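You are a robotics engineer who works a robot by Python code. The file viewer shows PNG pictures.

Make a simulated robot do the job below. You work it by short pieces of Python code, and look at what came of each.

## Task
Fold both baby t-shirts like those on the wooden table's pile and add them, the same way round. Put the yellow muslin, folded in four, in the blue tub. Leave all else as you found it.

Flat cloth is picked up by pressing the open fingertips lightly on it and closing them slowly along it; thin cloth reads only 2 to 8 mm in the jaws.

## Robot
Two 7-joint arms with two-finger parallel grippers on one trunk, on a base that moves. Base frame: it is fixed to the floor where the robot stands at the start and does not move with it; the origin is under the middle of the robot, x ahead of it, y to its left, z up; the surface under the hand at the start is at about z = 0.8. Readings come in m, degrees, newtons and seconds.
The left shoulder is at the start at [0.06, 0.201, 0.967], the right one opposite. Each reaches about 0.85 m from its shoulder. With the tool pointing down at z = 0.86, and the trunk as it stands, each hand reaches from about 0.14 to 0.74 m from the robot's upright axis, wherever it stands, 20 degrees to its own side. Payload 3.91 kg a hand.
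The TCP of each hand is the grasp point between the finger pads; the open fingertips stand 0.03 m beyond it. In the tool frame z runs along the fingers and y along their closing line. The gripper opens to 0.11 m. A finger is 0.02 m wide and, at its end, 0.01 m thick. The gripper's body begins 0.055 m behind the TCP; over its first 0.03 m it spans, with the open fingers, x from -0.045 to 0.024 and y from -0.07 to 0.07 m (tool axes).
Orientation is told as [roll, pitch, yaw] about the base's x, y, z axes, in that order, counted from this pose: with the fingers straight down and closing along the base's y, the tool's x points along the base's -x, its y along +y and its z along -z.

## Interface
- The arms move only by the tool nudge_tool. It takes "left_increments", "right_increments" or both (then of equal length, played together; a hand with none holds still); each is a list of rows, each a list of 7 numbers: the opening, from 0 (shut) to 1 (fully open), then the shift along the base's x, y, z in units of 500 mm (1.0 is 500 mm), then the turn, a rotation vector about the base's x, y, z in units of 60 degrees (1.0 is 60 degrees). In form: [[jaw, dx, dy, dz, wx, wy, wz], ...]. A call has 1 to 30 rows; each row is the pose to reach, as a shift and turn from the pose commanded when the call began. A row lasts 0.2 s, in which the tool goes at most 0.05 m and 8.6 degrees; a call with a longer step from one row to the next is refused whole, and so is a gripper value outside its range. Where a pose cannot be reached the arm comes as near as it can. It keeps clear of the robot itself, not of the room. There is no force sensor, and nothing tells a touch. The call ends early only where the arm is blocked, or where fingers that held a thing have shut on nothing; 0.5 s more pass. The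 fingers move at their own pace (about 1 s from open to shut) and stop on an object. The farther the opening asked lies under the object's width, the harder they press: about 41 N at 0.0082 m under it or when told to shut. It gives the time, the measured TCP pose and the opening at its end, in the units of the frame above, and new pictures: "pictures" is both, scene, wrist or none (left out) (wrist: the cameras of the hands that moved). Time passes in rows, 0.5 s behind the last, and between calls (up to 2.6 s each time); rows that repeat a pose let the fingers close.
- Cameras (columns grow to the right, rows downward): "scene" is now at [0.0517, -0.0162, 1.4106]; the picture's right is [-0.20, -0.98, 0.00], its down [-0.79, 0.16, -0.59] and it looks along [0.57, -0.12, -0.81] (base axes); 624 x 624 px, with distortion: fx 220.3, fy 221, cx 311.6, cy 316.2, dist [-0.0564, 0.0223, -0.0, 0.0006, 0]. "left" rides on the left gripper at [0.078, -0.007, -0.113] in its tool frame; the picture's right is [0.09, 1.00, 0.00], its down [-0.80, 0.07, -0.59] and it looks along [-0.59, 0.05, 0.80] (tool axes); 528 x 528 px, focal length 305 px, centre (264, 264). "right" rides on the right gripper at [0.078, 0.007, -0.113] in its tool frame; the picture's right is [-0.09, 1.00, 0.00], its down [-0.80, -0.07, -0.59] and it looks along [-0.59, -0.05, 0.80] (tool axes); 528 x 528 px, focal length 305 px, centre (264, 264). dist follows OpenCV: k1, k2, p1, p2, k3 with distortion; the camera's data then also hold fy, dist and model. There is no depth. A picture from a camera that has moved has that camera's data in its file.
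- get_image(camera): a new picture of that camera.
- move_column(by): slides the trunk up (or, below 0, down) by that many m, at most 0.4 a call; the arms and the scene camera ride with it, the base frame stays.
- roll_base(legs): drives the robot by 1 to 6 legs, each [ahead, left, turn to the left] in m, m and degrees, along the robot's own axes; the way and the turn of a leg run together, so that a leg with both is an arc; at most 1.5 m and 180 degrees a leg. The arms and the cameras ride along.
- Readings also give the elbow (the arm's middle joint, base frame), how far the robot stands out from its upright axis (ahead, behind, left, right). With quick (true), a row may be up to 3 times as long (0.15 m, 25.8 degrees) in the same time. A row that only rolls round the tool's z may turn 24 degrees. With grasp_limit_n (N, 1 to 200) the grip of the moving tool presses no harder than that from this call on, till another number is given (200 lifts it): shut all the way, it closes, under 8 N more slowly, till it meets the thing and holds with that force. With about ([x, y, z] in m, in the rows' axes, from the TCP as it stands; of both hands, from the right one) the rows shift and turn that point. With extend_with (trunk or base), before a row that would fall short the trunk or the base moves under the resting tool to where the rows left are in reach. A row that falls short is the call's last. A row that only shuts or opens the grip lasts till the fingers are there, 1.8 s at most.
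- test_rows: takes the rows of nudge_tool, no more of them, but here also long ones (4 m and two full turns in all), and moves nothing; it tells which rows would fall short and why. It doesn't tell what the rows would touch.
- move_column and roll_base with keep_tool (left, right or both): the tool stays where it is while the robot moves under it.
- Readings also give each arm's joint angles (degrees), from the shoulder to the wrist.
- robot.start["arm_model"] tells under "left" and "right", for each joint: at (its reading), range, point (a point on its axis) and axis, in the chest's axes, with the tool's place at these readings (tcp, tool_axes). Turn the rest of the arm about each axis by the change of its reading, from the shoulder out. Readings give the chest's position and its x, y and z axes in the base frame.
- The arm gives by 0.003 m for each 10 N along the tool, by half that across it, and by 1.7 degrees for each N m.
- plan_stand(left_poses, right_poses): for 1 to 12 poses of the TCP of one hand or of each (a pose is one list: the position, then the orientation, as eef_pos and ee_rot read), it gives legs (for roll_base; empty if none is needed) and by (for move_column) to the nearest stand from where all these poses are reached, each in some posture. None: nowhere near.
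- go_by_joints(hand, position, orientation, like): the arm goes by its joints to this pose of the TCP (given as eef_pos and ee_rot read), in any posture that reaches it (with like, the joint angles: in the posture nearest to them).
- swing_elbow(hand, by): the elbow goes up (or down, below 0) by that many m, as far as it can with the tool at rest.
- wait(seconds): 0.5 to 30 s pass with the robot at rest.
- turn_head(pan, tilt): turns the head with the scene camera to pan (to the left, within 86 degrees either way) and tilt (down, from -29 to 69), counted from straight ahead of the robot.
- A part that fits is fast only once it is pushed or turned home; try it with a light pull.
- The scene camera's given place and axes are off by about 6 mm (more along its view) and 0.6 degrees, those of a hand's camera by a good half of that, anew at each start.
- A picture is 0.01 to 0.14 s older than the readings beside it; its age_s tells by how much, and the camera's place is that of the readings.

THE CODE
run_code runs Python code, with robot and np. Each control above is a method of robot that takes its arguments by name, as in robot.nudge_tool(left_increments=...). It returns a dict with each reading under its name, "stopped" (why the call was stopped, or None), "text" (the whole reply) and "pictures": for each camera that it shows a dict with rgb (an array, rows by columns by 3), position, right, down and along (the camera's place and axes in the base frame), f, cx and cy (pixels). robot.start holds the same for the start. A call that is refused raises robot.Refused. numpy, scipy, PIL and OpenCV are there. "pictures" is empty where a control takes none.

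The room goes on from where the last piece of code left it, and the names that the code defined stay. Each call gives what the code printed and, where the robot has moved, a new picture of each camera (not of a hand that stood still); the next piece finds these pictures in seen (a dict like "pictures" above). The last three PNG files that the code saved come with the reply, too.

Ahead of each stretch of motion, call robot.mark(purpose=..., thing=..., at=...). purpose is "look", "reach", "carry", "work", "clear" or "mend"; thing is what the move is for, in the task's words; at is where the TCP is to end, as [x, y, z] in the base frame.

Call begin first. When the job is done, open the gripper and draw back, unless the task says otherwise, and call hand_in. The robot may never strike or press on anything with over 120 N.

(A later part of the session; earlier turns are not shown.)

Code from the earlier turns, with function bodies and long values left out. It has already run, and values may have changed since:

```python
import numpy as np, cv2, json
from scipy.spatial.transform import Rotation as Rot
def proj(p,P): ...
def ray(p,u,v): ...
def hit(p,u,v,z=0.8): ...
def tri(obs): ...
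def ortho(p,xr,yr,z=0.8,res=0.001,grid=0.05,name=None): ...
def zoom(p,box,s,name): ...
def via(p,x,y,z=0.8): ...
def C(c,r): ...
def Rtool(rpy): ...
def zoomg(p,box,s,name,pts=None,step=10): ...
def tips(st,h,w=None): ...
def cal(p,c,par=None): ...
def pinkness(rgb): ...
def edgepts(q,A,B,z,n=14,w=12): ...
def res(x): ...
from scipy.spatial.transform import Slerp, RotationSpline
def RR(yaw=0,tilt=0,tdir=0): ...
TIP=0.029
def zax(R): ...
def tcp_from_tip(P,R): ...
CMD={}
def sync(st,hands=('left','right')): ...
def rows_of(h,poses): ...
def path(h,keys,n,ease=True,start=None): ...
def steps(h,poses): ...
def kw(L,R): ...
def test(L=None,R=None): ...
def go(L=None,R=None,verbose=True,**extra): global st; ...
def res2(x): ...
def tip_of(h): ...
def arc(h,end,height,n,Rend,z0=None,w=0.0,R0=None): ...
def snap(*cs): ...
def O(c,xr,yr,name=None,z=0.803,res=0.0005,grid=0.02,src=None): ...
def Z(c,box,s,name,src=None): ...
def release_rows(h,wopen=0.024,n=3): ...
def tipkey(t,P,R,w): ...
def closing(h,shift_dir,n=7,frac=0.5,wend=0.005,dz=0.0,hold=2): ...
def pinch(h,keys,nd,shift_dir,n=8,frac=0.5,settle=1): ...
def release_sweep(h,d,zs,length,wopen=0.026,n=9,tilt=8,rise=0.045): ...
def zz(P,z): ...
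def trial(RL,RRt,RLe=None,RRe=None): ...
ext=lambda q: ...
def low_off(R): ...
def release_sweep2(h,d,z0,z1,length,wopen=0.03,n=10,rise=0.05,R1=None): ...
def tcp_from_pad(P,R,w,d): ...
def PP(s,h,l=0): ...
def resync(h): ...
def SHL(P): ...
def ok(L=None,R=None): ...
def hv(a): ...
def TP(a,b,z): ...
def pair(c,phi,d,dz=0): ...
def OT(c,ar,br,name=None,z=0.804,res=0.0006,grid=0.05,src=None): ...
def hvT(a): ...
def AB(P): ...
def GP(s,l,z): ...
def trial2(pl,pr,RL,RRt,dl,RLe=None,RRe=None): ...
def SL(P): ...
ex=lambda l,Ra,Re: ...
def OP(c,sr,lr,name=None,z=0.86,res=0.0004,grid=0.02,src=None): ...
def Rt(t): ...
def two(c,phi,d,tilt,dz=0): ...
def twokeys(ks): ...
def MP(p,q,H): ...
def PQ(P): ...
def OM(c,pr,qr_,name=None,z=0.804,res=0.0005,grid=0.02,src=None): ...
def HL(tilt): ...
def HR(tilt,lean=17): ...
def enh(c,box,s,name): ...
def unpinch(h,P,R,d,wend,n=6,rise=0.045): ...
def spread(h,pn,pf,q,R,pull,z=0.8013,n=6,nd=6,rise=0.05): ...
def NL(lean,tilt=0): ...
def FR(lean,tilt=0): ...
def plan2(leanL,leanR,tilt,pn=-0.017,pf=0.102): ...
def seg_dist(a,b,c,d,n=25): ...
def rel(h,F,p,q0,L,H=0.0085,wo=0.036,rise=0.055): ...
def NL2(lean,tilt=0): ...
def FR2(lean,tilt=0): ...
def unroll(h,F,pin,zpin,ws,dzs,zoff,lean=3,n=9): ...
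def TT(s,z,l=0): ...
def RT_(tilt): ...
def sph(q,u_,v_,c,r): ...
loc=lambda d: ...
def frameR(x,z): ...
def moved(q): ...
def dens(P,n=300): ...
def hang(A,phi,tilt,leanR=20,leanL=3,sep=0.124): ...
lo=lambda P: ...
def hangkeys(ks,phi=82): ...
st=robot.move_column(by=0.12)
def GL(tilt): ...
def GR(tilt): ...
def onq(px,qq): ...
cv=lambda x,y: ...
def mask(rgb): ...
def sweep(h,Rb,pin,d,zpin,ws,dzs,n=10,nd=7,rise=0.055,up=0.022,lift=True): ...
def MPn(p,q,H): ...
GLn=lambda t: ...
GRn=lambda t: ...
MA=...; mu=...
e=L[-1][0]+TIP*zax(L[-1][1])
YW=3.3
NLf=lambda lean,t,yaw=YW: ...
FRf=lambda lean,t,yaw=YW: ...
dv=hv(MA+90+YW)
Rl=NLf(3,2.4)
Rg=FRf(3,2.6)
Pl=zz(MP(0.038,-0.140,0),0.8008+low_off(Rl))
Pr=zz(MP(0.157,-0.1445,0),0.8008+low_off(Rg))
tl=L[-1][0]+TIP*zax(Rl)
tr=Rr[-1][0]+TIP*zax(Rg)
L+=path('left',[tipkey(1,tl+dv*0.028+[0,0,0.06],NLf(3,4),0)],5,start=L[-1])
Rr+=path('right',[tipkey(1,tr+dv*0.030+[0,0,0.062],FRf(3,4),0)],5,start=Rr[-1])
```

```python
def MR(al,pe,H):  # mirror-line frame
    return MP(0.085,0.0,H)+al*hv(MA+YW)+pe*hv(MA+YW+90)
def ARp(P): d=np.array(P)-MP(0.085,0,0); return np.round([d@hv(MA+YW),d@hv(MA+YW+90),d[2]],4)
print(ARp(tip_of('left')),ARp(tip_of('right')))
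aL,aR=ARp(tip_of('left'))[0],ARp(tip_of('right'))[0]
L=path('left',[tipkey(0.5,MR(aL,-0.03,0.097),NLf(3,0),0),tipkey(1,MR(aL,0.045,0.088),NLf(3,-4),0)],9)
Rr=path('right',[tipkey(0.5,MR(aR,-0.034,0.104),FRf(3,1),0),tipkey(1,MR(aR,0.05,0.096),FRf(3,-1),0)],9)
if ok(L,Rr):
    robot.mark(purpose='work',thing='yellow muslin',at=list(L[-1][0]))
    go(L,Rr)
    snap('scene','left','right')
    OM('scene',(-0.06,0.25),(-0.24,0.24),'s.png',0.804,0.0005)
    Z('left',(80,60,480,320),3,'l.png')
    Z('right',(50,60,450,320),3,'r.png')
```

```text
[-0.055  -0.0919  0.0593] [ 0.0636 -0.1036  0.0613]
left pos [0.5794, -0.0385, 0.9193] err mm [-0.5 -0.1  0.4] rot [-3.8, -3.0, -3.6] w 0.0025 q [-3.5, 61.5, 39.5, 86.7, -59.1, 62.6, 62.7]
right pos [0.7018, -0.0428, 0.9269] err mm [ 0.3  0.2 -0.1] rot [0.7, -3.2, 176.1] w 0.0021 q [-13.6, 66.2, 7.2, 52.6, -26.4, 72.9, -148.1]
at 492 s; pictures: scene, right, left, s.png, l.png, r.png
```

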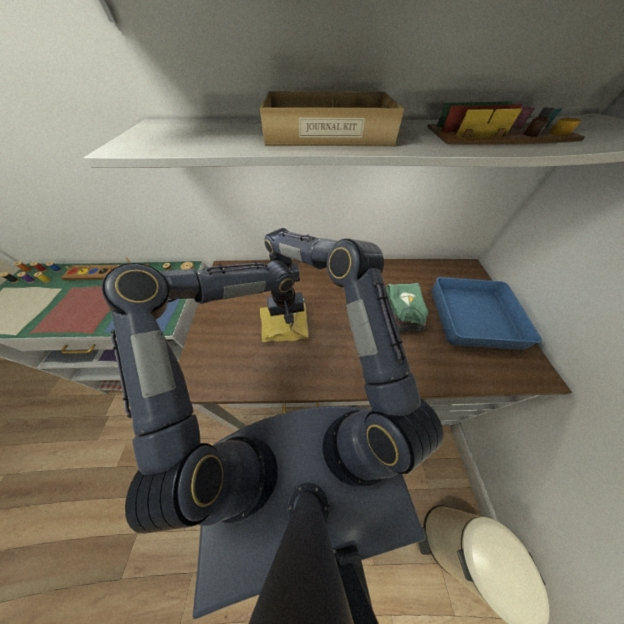

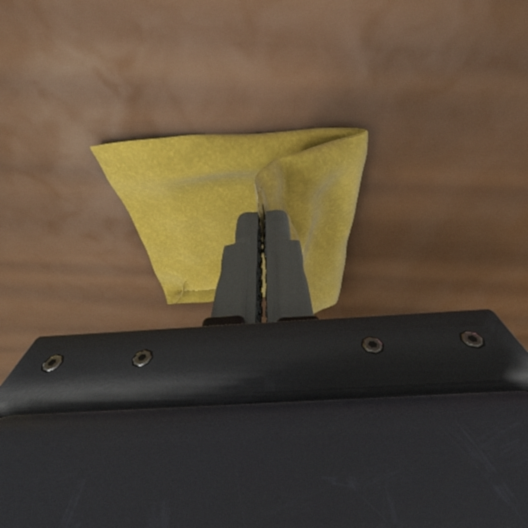

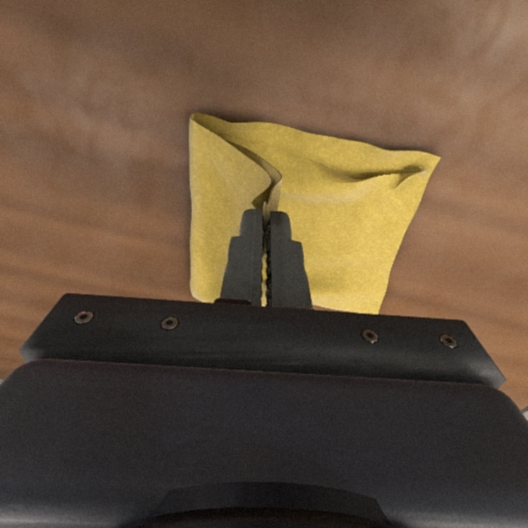

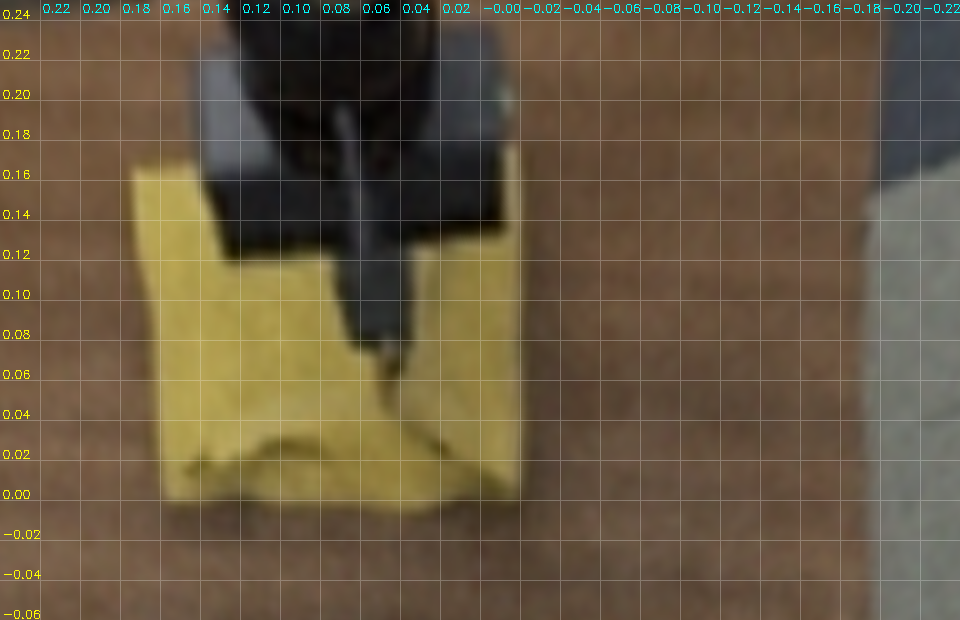

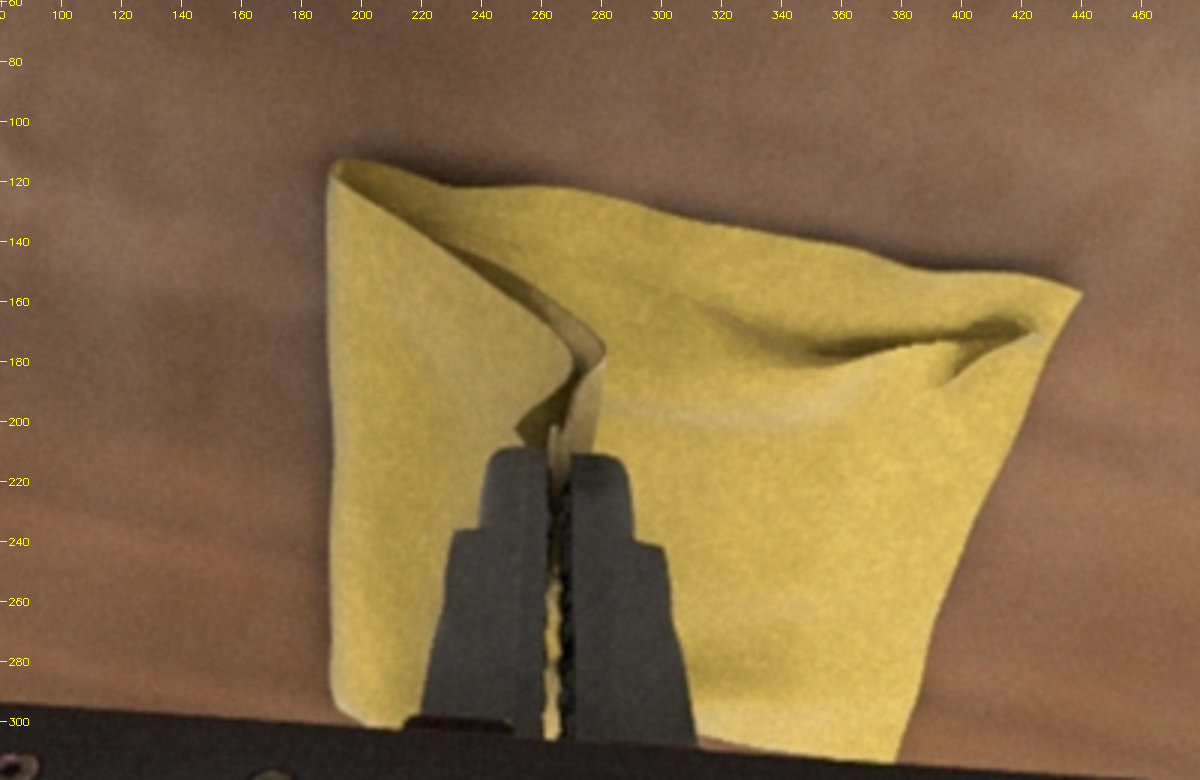

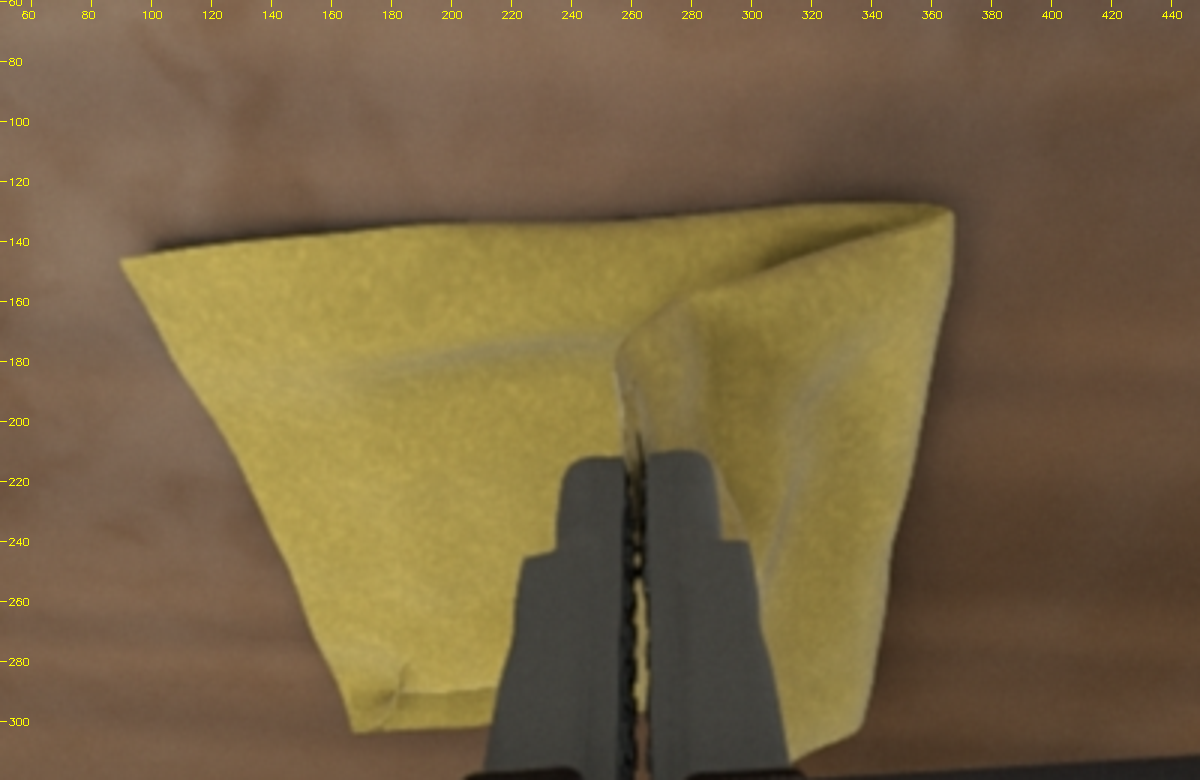

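```python
L=path('left',[tipkey(0.55,MR(aL,0.090,0.046),NLf(3,-10),0),tipkey(1,MR(aL,0.110,0.010),NLf(3,-14),0)],8)
Rr=path('right',[tipkey(0.55,MR(aR,0.108,0.052),FRf(3,-2),0),tipkey(1,MR(aR,0.133,0.010),FRf(2.5,-2),0)],8)
if ok(L,Rr):
    robot.mark(purpose='work',thing='yellow muslin',at=list(L[-1][0]))
    go(L,Rr)
    snap('scene','left','right')
    OM('scene',(-0.06,0.25),(-0.1,0.24),'s.png',0.804,0.0005)
    OM('left',(-0.04,0.16),(-0.04,0.22),'l.png',0.805,0.00025)
    OM('right',(0.02,0.22),(-0.04,0.22),'r.png',0.805,0.00025)
```

```text
left pos [0.5838, 0.0312, 0.8417] err mm [-0.8 -0.2  1.6] rot [-14.2, -2.8, -3.0] w 0.0023 q [14.0, 64.5, 38.9, 94.7, -63.9, 46.3, 54.9]
right pos [0.7068, 0.0414, 0.8427] err mm [-0.   1.   1.7] rot [2.2, -2.8, 176.0] w 0.0021 q [-19.6, 83.9, 6.5, 36.8, -27.2, 72.6, -143.5]
at 494 s; pictures: scene, right, left, s.png, l.png, r.png
```

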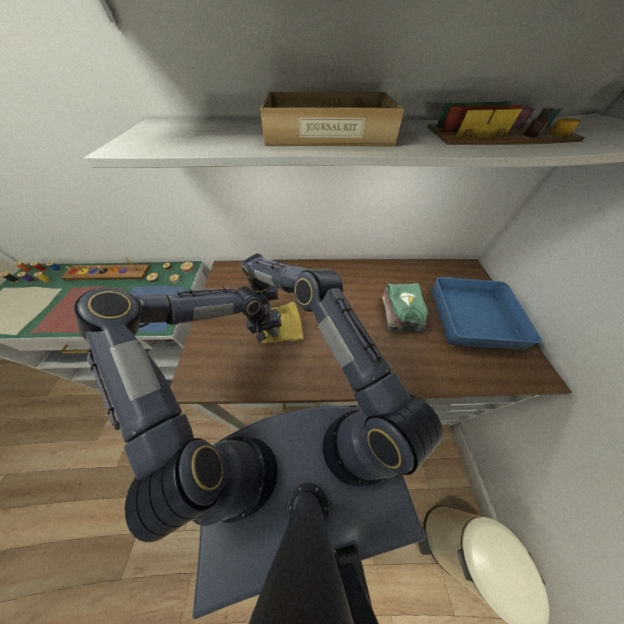

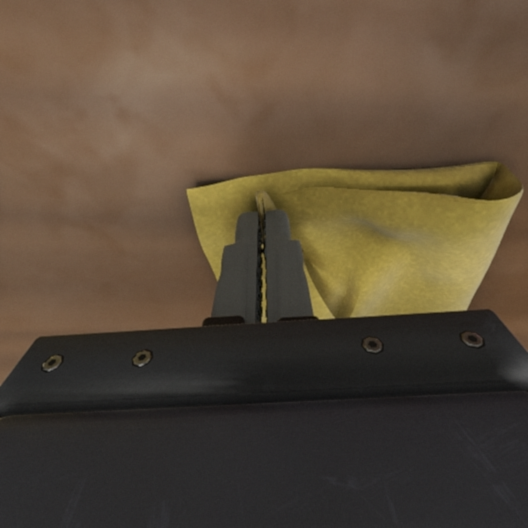

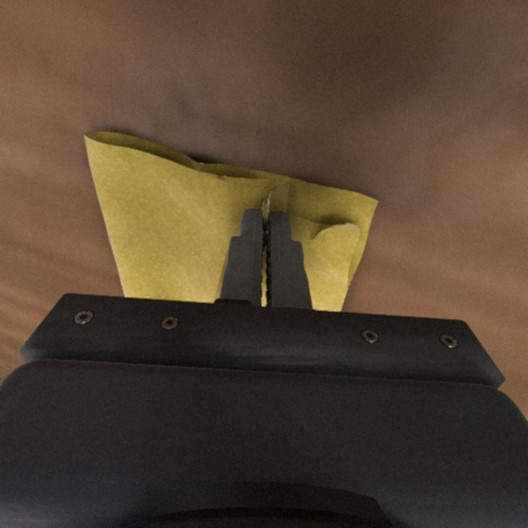

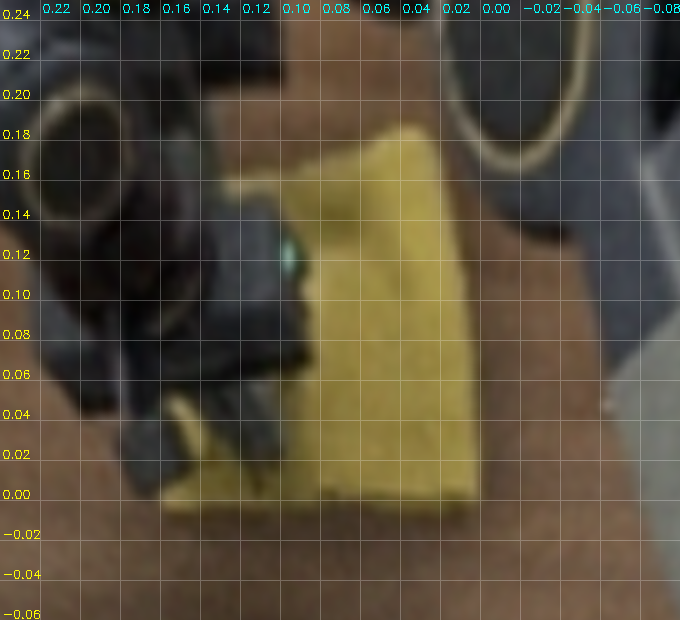

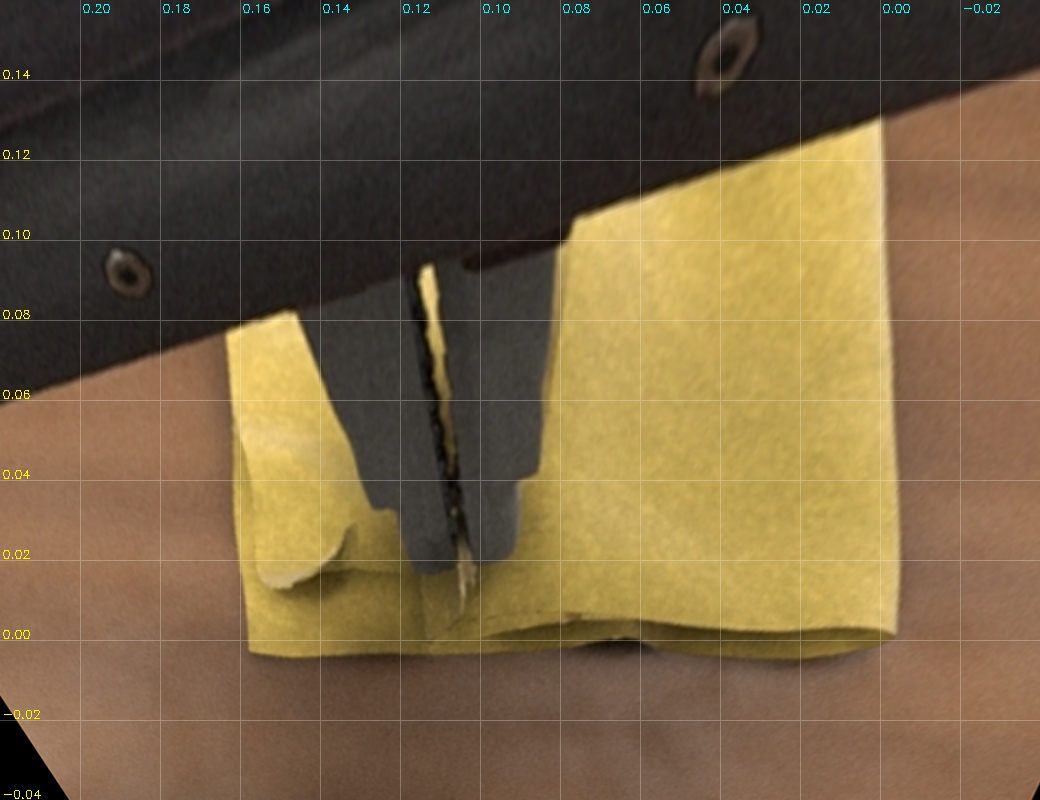

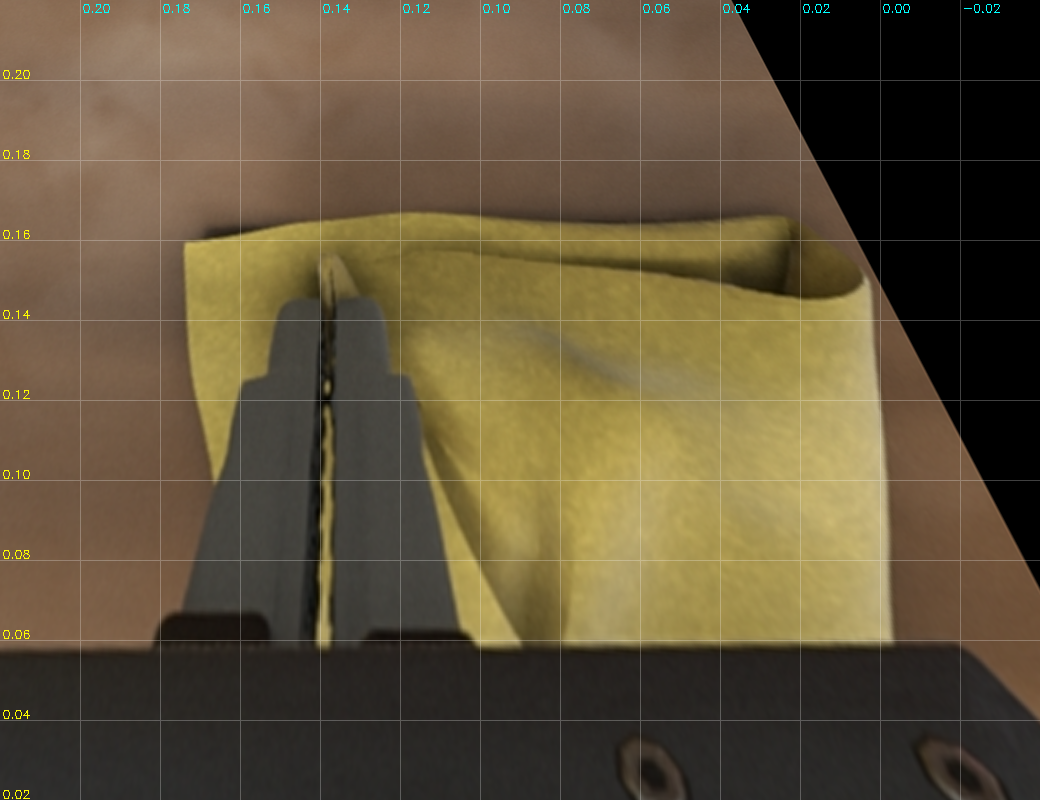

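```python
def letgo(h,al,pe,F,t0,br,H=0.0095):
    R=F(3,t0); rows=[]
    for w_ in (0.005,0.011,0.016,0.016):
        rows.append((tcp_from_tip(MR(al,pe+w_/2,H+0.5*w_*abs(np.sin(np.radians(t0)))*0.3),R),R,w_))
    return rows+path(h,[tipkey(0.45,MR(al,pe+0.008+br,H+0.002),F(3,t0*0.6),0.016),tipkey(0.7,MR(al,pe+0.010+br,0.035),F(3,t0*0.3),0.018),tipkey(1,MR(al+(0.012 if h=='left' else 0.004),pe-0.02,0.07),F(3,2),0.024)],13,start=rows[-1])
L=letgo('left',aL,0.110,NLf,-14,0.042); Rr=letgo('right',aR,0.133,FRf,-2,0.028)
if ok(L,Rr):
    robot.mark(purpose='clear',thing='yellow muslin',at=list(L[-1][0]))
    go(L,Rr)
    snap('scene','left','right')
    OM('scene',(-0.06,0.25),(-0.1,0.24),'s.png',0.804,0.0005)
    OM('left',(-0.04,0.16),(-0.04,0.22),'l.png',0.805,0.00025)
    OM('right',(0.02,0.22),(-0.04,0.22),'r.png',0.805,0.00025)
```

```text
NOT OK left hand would fall short: row 17 (row 17: the arm would meet the other arm; short by 0.016 m and 1.0 degrees; the last pose is in reach with the trunk moved by -0.3 m; with extend_with the robot looks for a place from which the rows are in reach) [(0.0235, np.float64(1.7)), (0.019, np.float64(0.71))]
at 494 s; pictures: scene
```

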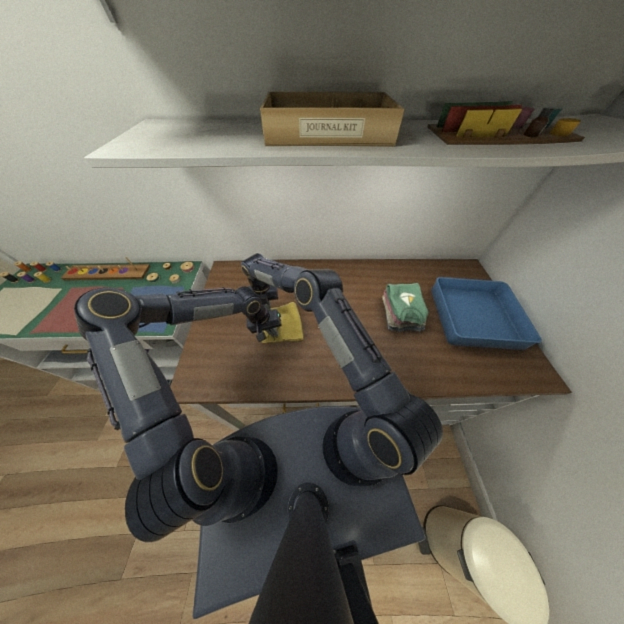

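```python
def letgo(h,al,pe,F,t0,br,end,H=0.0095):
    R=F(3,t0); rows=[]
    for w_ in (0.005,0.011,0.016,0.016):
        rows.append((tcp_from_tip(MR(al,pe+w_/2,H+0.5*w_*abs(np.sin(np.radians(t0)))*0.3),R),R,w_))
    return rows+path(h,[tipkey(0.45,MR(al,pe+0.008+br,H+0.002),F(3,t0*0.6),0.016),tipkey(0.7,MR(al,pe+0.010+br,0.035),F(3,t0*0.3),0.018),tipkey(1,end,F(3,0),0.024)],12,start=rows[-1])
L=letgo('left',aL,0.110,NLf,-14,0.042,MR(aL+0.004,0.135,0.085)); Rr=letgo('right',aR,0.133,FRf,-2,0.028,MR(aR+0.002,0.11,0.07))
if ok(L,Rr):
    robot.mark(purpose='clear',thing='yellow muslin',at=list(L[-1][0]))
    go(L,Rr)
    snap('scene','left','right')
    OM('scene',(-0.06,0.25),(-0.1,0.24),'s.png',0.804,0.0005)
    OM('left',(-0.04,0.16),(-0.04,0.22),'l.png',0.805,0.00025)
    OM('right',(0.02,0.22),(-0.04,0.22),'r.png',0.805,0.00025)
```

```text
left pos [0.5887, 0.0493, 0.9164] err mm [-1.1  0.2  0.4] rot [-0.1, -3.2, -3.8] w 0.0241 q [5.9, 55.8, 39.0, 92.6, -61.0, 62.8, 57.0]
right pos [0.7077, 0.0173, 0.9011] err mm [0.2 1.  0.1] rot [0.1, -2.9, 176.1] w 0.0232 q [-18.0, 74.8, 7.8, 43.3, -26.1, 74.1, -145.1]
at 498 s; pictures: scene, right, left, s.png, l.png, r.png
```

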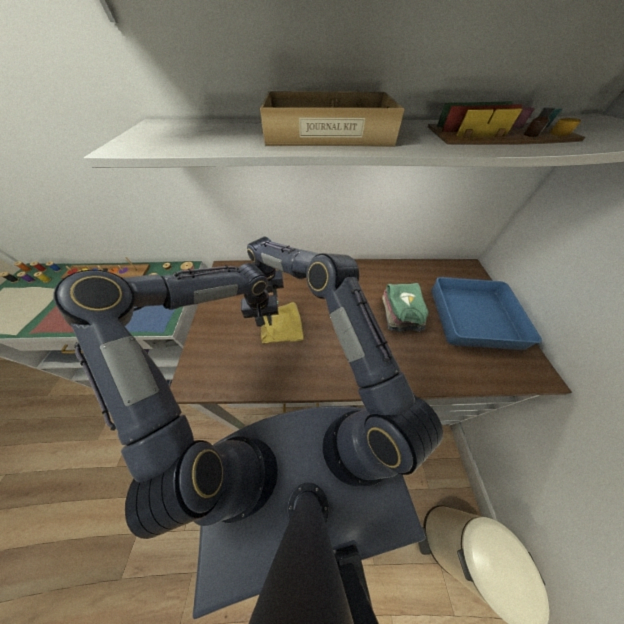

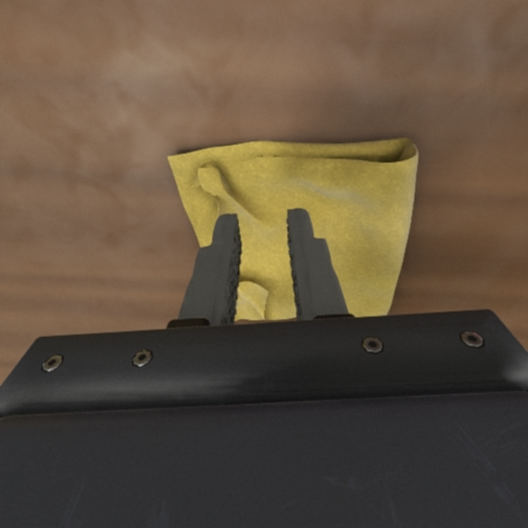

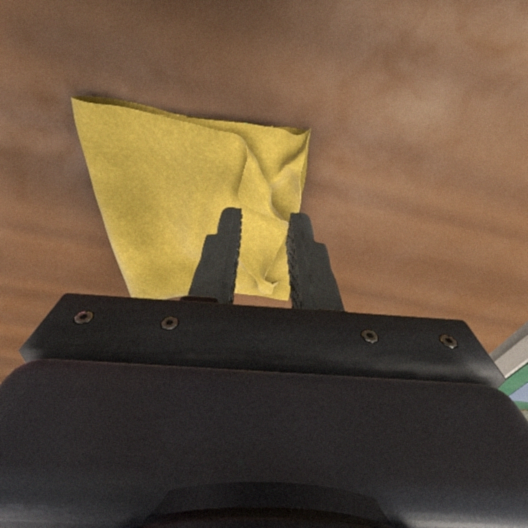

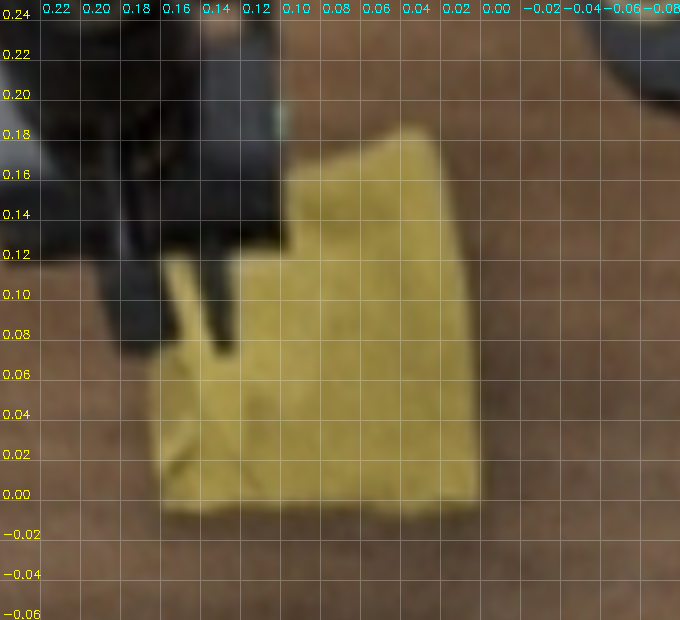

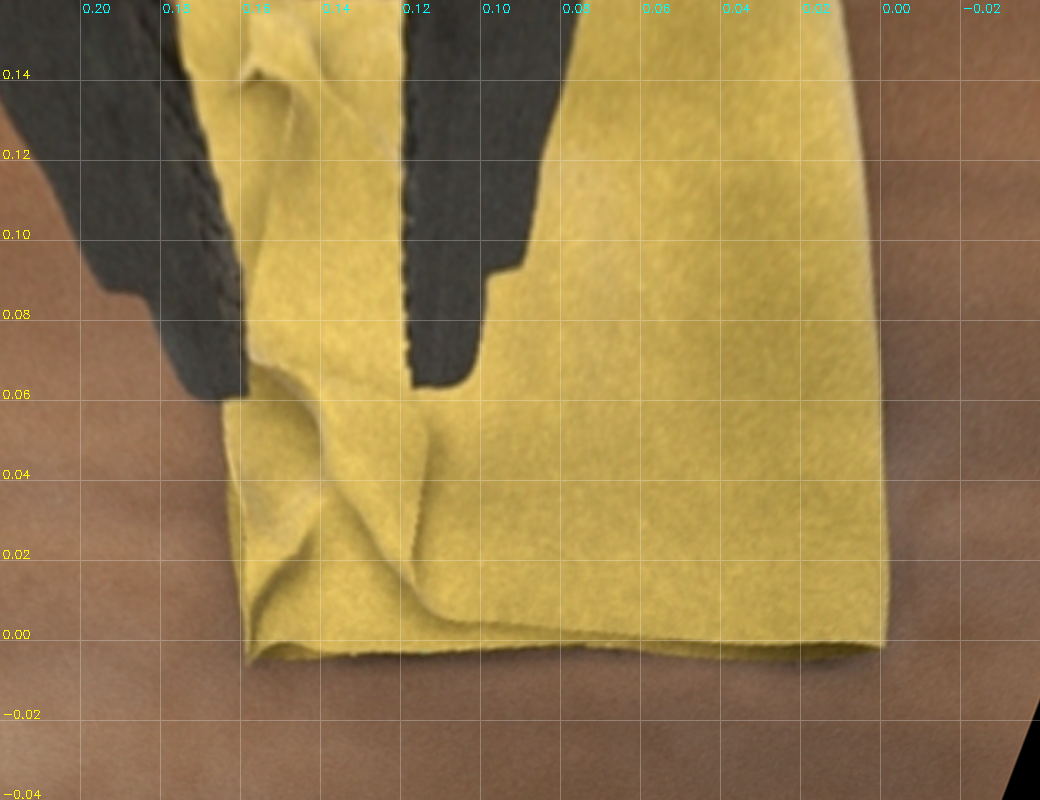

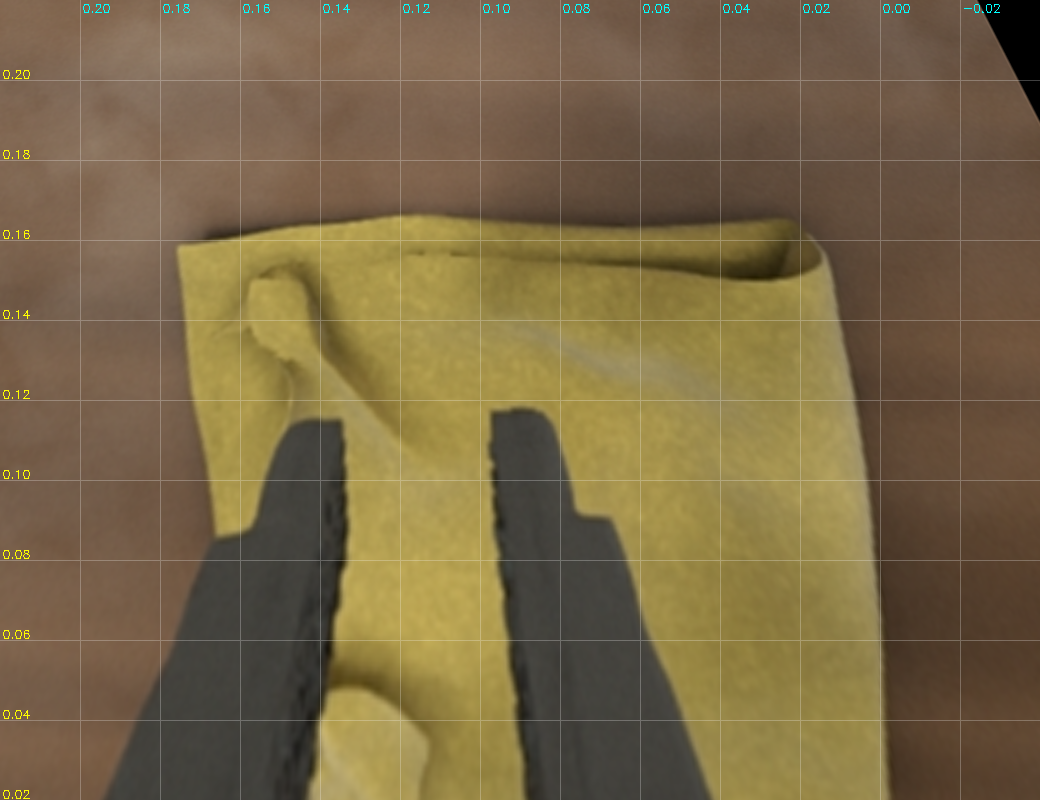

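```python
Rr=sweep('right',FRf(2.5,0),MP(0.142,0.096,0),dv,0.8040,[0.024,0.045,0.06,0.082],[0.0014,0.0026,0.0020,0.0008],n=7,nd=6,lift=False)
e=Rr[-1][0]+TIP*zax(Rr[-1][1])
Rr+=path('right',[tipkey(0.25,e+[0,0,0.03],FRf(2.5,0),0.082),tipkey(1,MP(0.12,-0.08,0.09),RR(MA+165),0.06)],11,start=Rr[-1])
if ok(None,Rr):
    robot.mark(purpose='work',thing='yellow muslin',at=list(Rr[-12][0]))
    go(None,Rr)
    snap('scene','left','right')
    OM('left',(-0.04,0.2),(-0.04,0.22),'l.png',0.805,0.00025)
    OM('right',(-0.04,0.22),(-0.04,0.22),'r.png',0.805,0.0003)
    Z('left',(60,80,340,310),4,'s.png')
```

```text
right pos [0.6579, -0.1732, 0.9214] err mm [-0.1 -0.4  0.4] rot [-0.3, 0.0, 158.1] w 0.0616 q [-3.7, 49.6, 1.7, 78.0, -25.5, 56.6, -138.5]
at 503 s; pictures: scene, right, l.png, r.png, s.png
```

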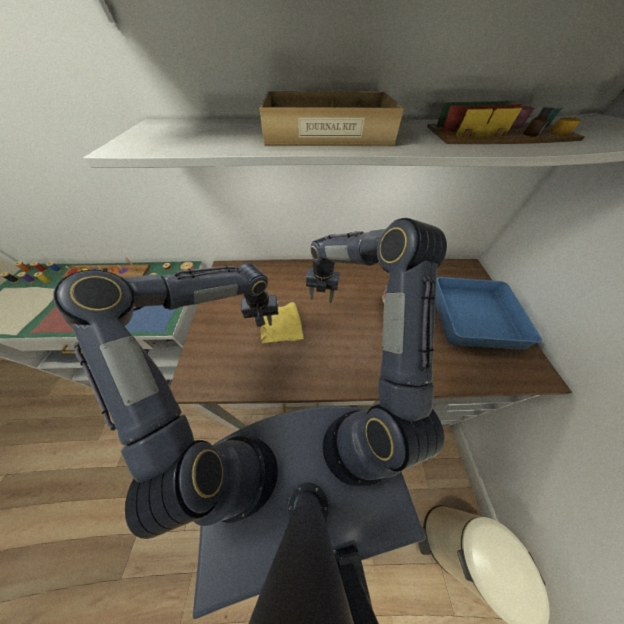

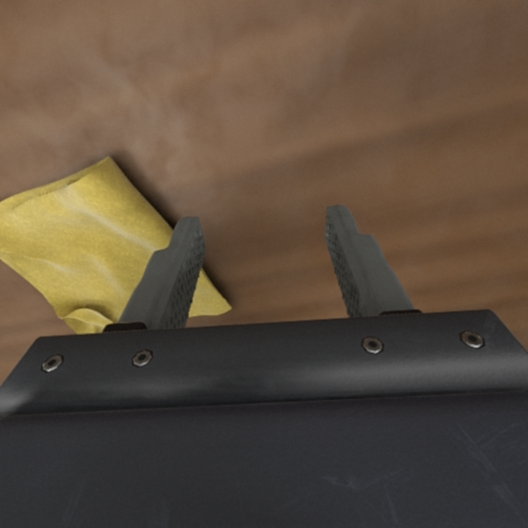

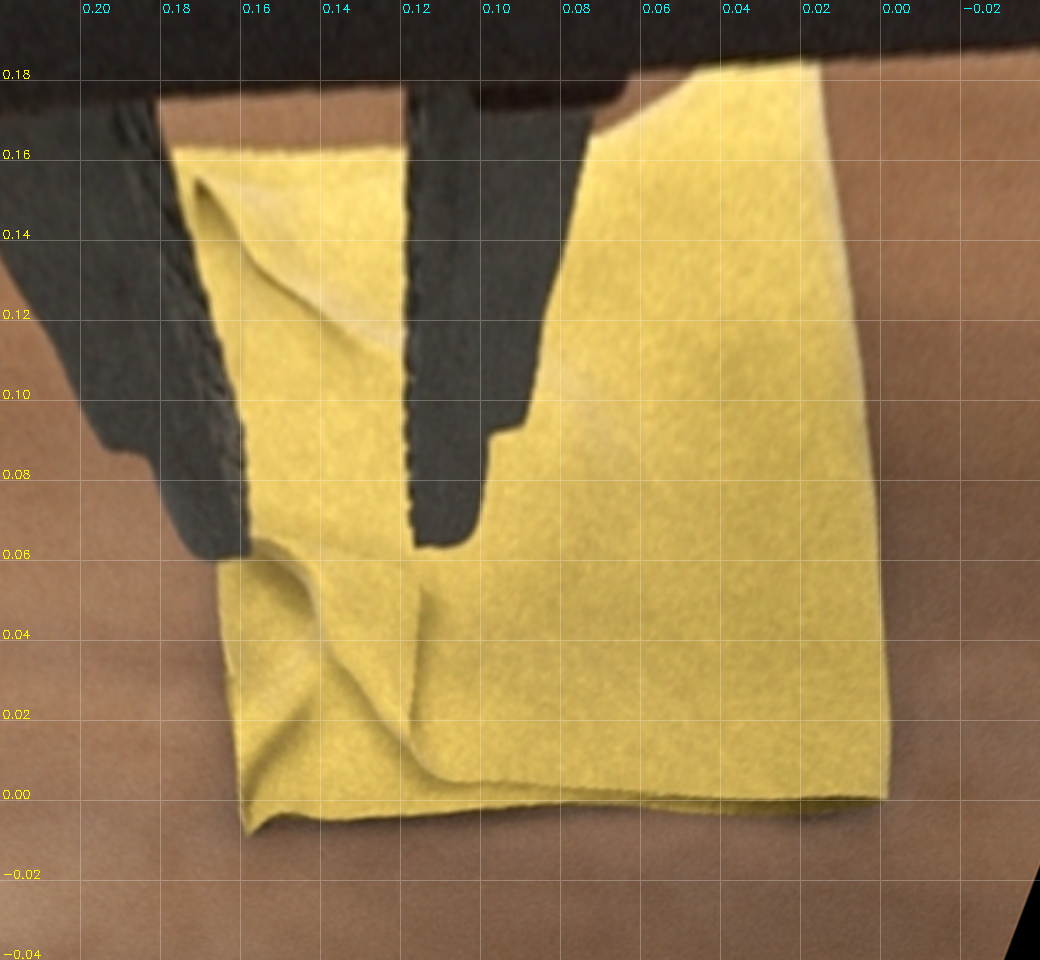

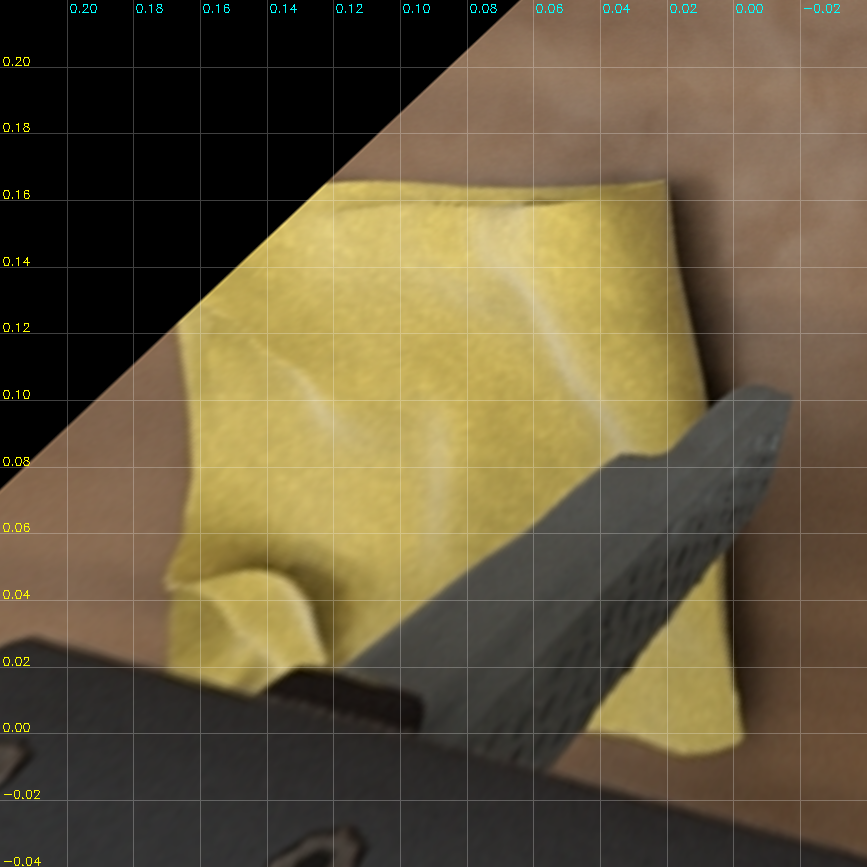

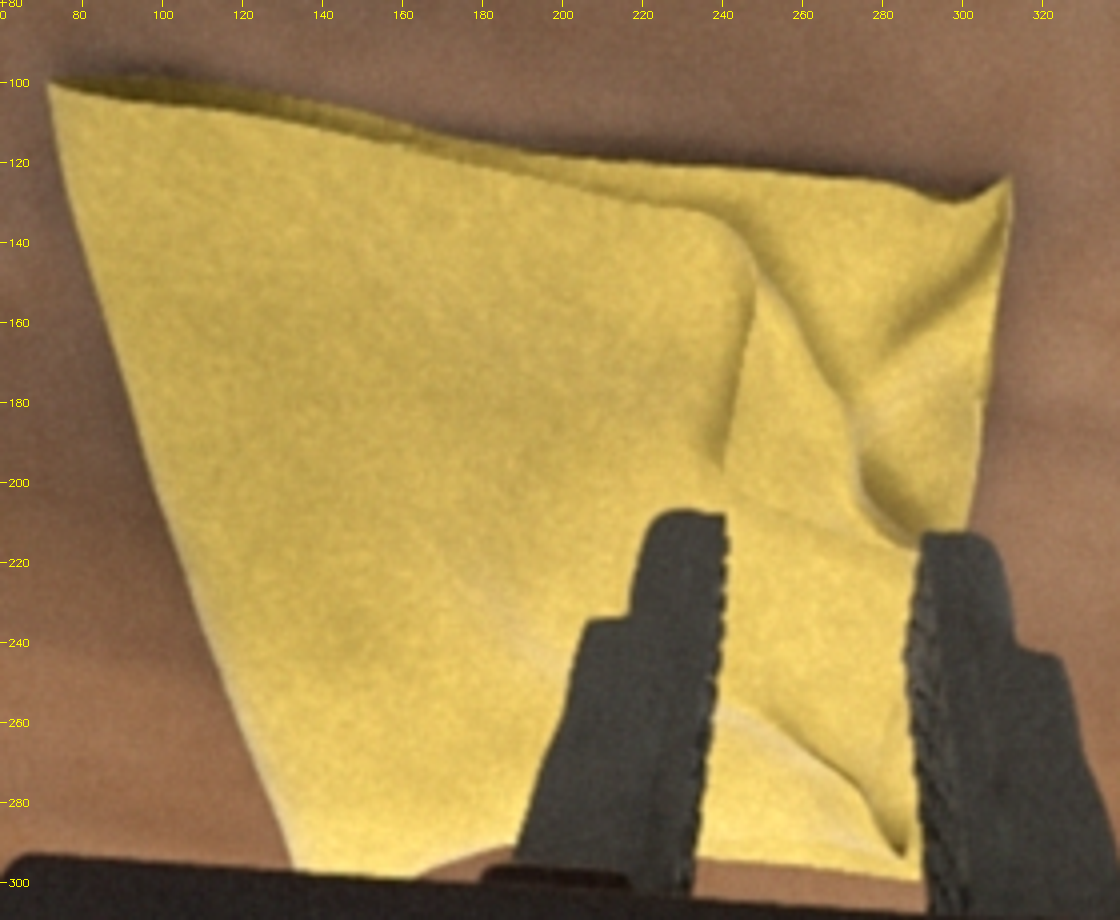

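```python
d=hv(MA+133)
L=sweep('left',RR(MA+43),MP(0.081,0.085,0),d,0.8040,[0.018,0.05,0.068,0.085,0.108],[0.001,0.003,0.0035,0.0022,0.001],n=9,nd=10,up=0.03,lift=False)
e=L[-1][0]+TIP*zax(L[-1][1])
L+=path('left',[tipkey(0.35,e+[0,0,0.035],RR(MA+43),0.108),tipkey(1,MP(0.065,0.13,0.085),RR(MA+12),0.09)],8,start=L[-1])
if ok(L,None):
    robot.mark(purpose='work',thing='yellow muslin',at=list(L[-9][0]))
    go(L,None)
    snap('scene','left','right')
    OM('left',(-0.04,0.2),(-0.04,0.22),'l.png',0.805,0.00025)
    OM('right',(-0.04,0.22),(-0.04,0.22),'r.png',0.805,0.0003)
    OM('scene',(-0.06,0.25),(-0.1,0.24),'s.png',0.804,0.0005)
```

```text
left pos [0.6286, 0.0418, 0.9163] err mm [-0.8 -0.6  0.3] rot [0.1, 0.2, 4.9] w 0.0897 q [3.1, 61.0, 37.6, 79.2, -56.5, 69.0, 57.1]
at 510 s; pictures: scene, left, l.png, r.png, s.png
```

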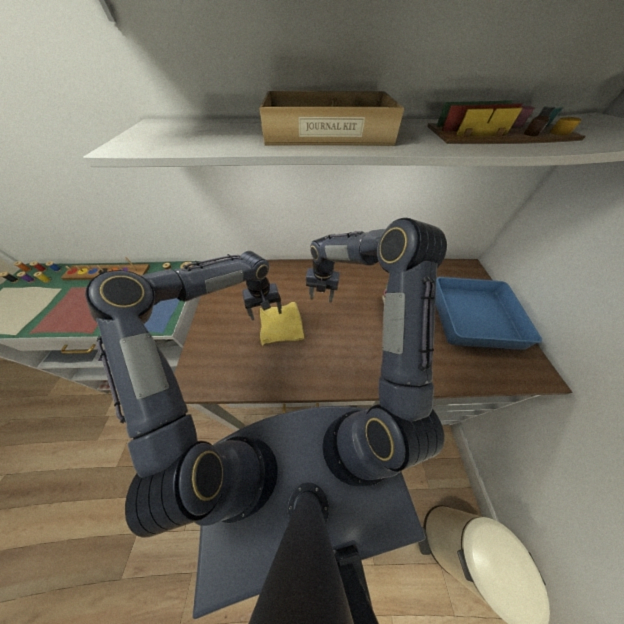

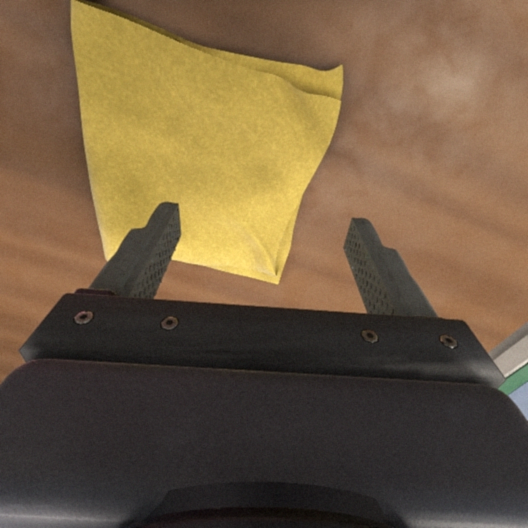

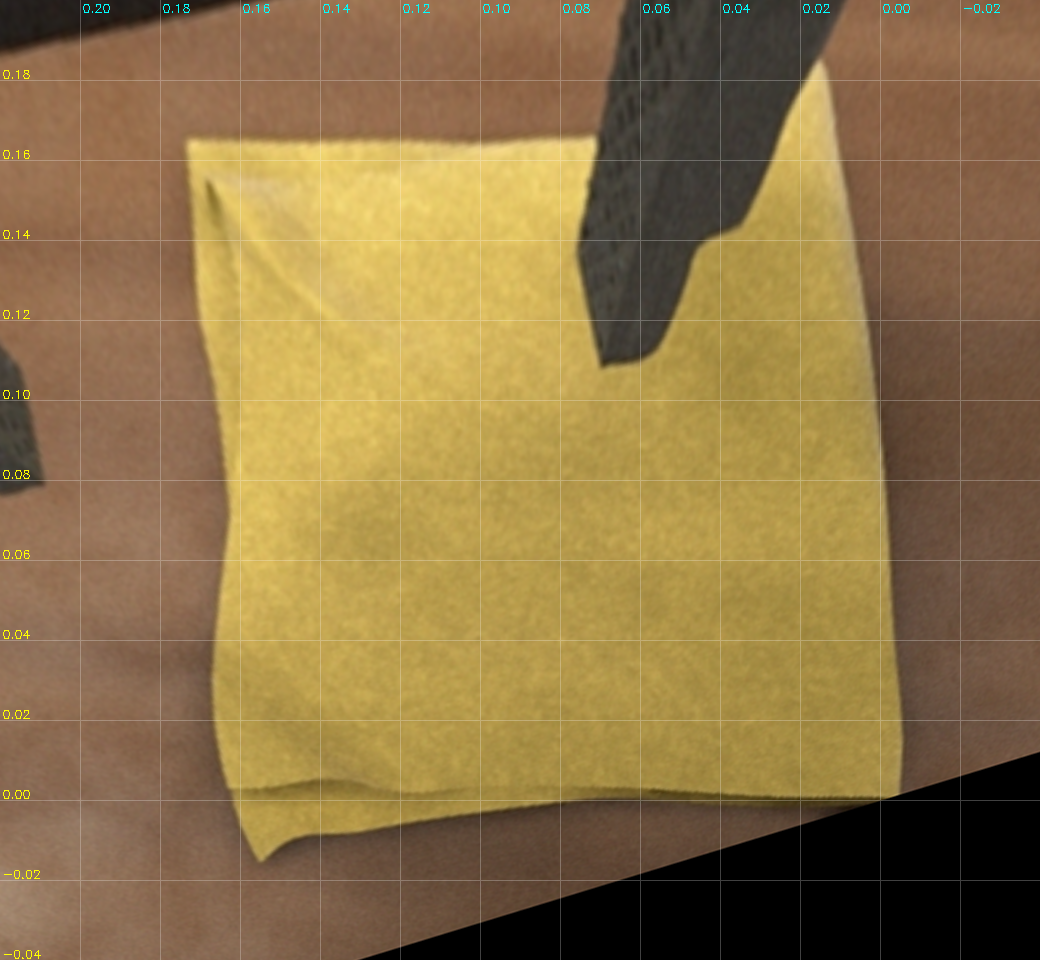

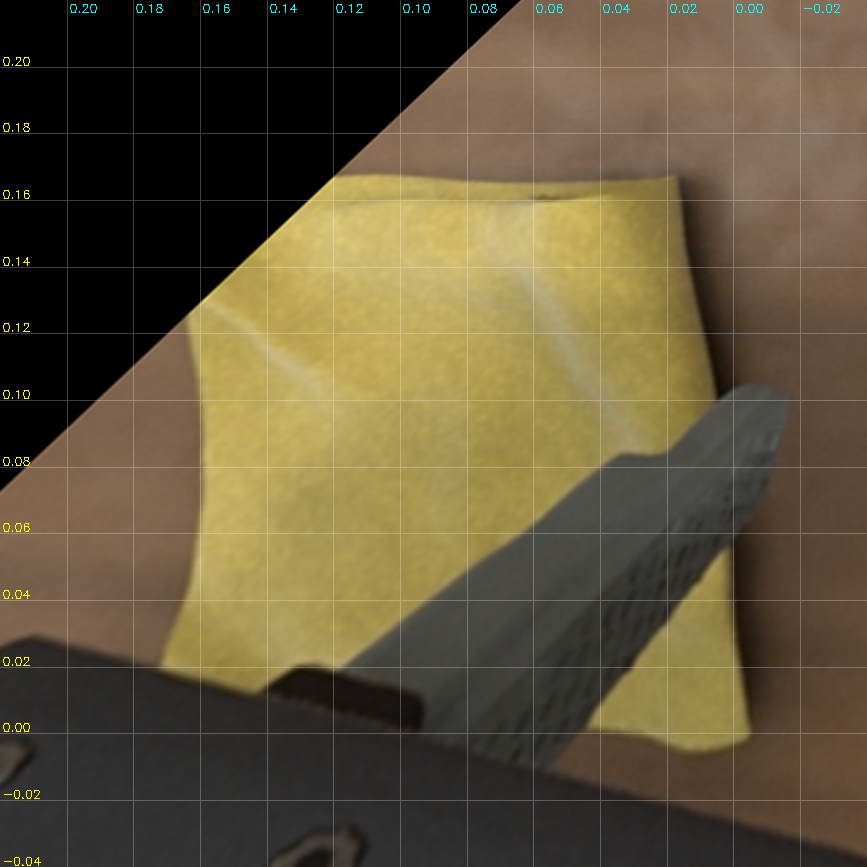

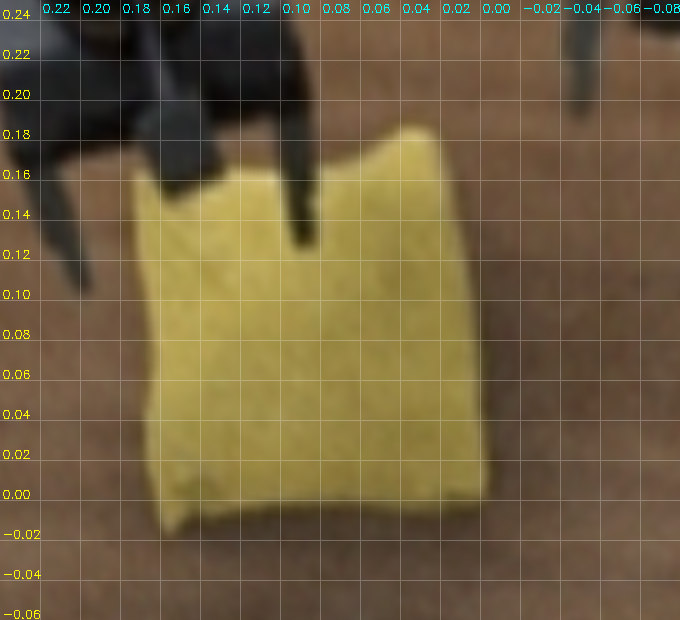

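```python
print({k:v for k,v in st.items() if k not in('pictures','text')})
OT('scene',(-0.5,0.7),(-1.0,0.4),'s.png',0.03,0.0015)
OT('scene',(0.3,0.95),(-0.95,-0.25),'l.png',0.872,0.0008)
```

```text
{'stopped': None, 'time': 509.9, 'left_eef_pos': [0.6286, 0.0418, 0.9163], 'left_ee_rot': [0.1, 0.2, 4.9], 'left_gripper_width': 0.0897, 'left_joint angles': [3.1, 61.0, 37.6, 79.2, -56.5, 69.0, 57.1], 'left_elbow': [0.448, 0.272, 1.235], 'right_eef_pos': [0.6579, -0.1726, 0.921], 'right_ee_rot': [-0.1, 0.0, 158.1], 'right_gripper_width': 0.0616, 'right_joint angles': [-3.8, 49.6, 1.7, 78.0, -25.5, 56.7, -138.4], 'right_elbow': [0.408, -0.261, 1.298], "left joints allow a turn about the tool's z of": [230.0, -180.0], 'trunk travel left (down, up)': [-0.531, 0.059], 'robot x, y, heading': [0.0902, -0.0009, -0.0], 'stands out': [0.66, 0.29, 0.35, 0.33], 'chest position': [0.0951, -0.0002, 1.086], 'chest axes': [[1.0, -0.0019, -0.0028], [0.0019, 1.0, 0.0002], [0.0028, -0.0002, 1.0]], 'head pan, tilt': [-11.6, 54.0]}
at 510 s; pictures: s.png, l.png
```

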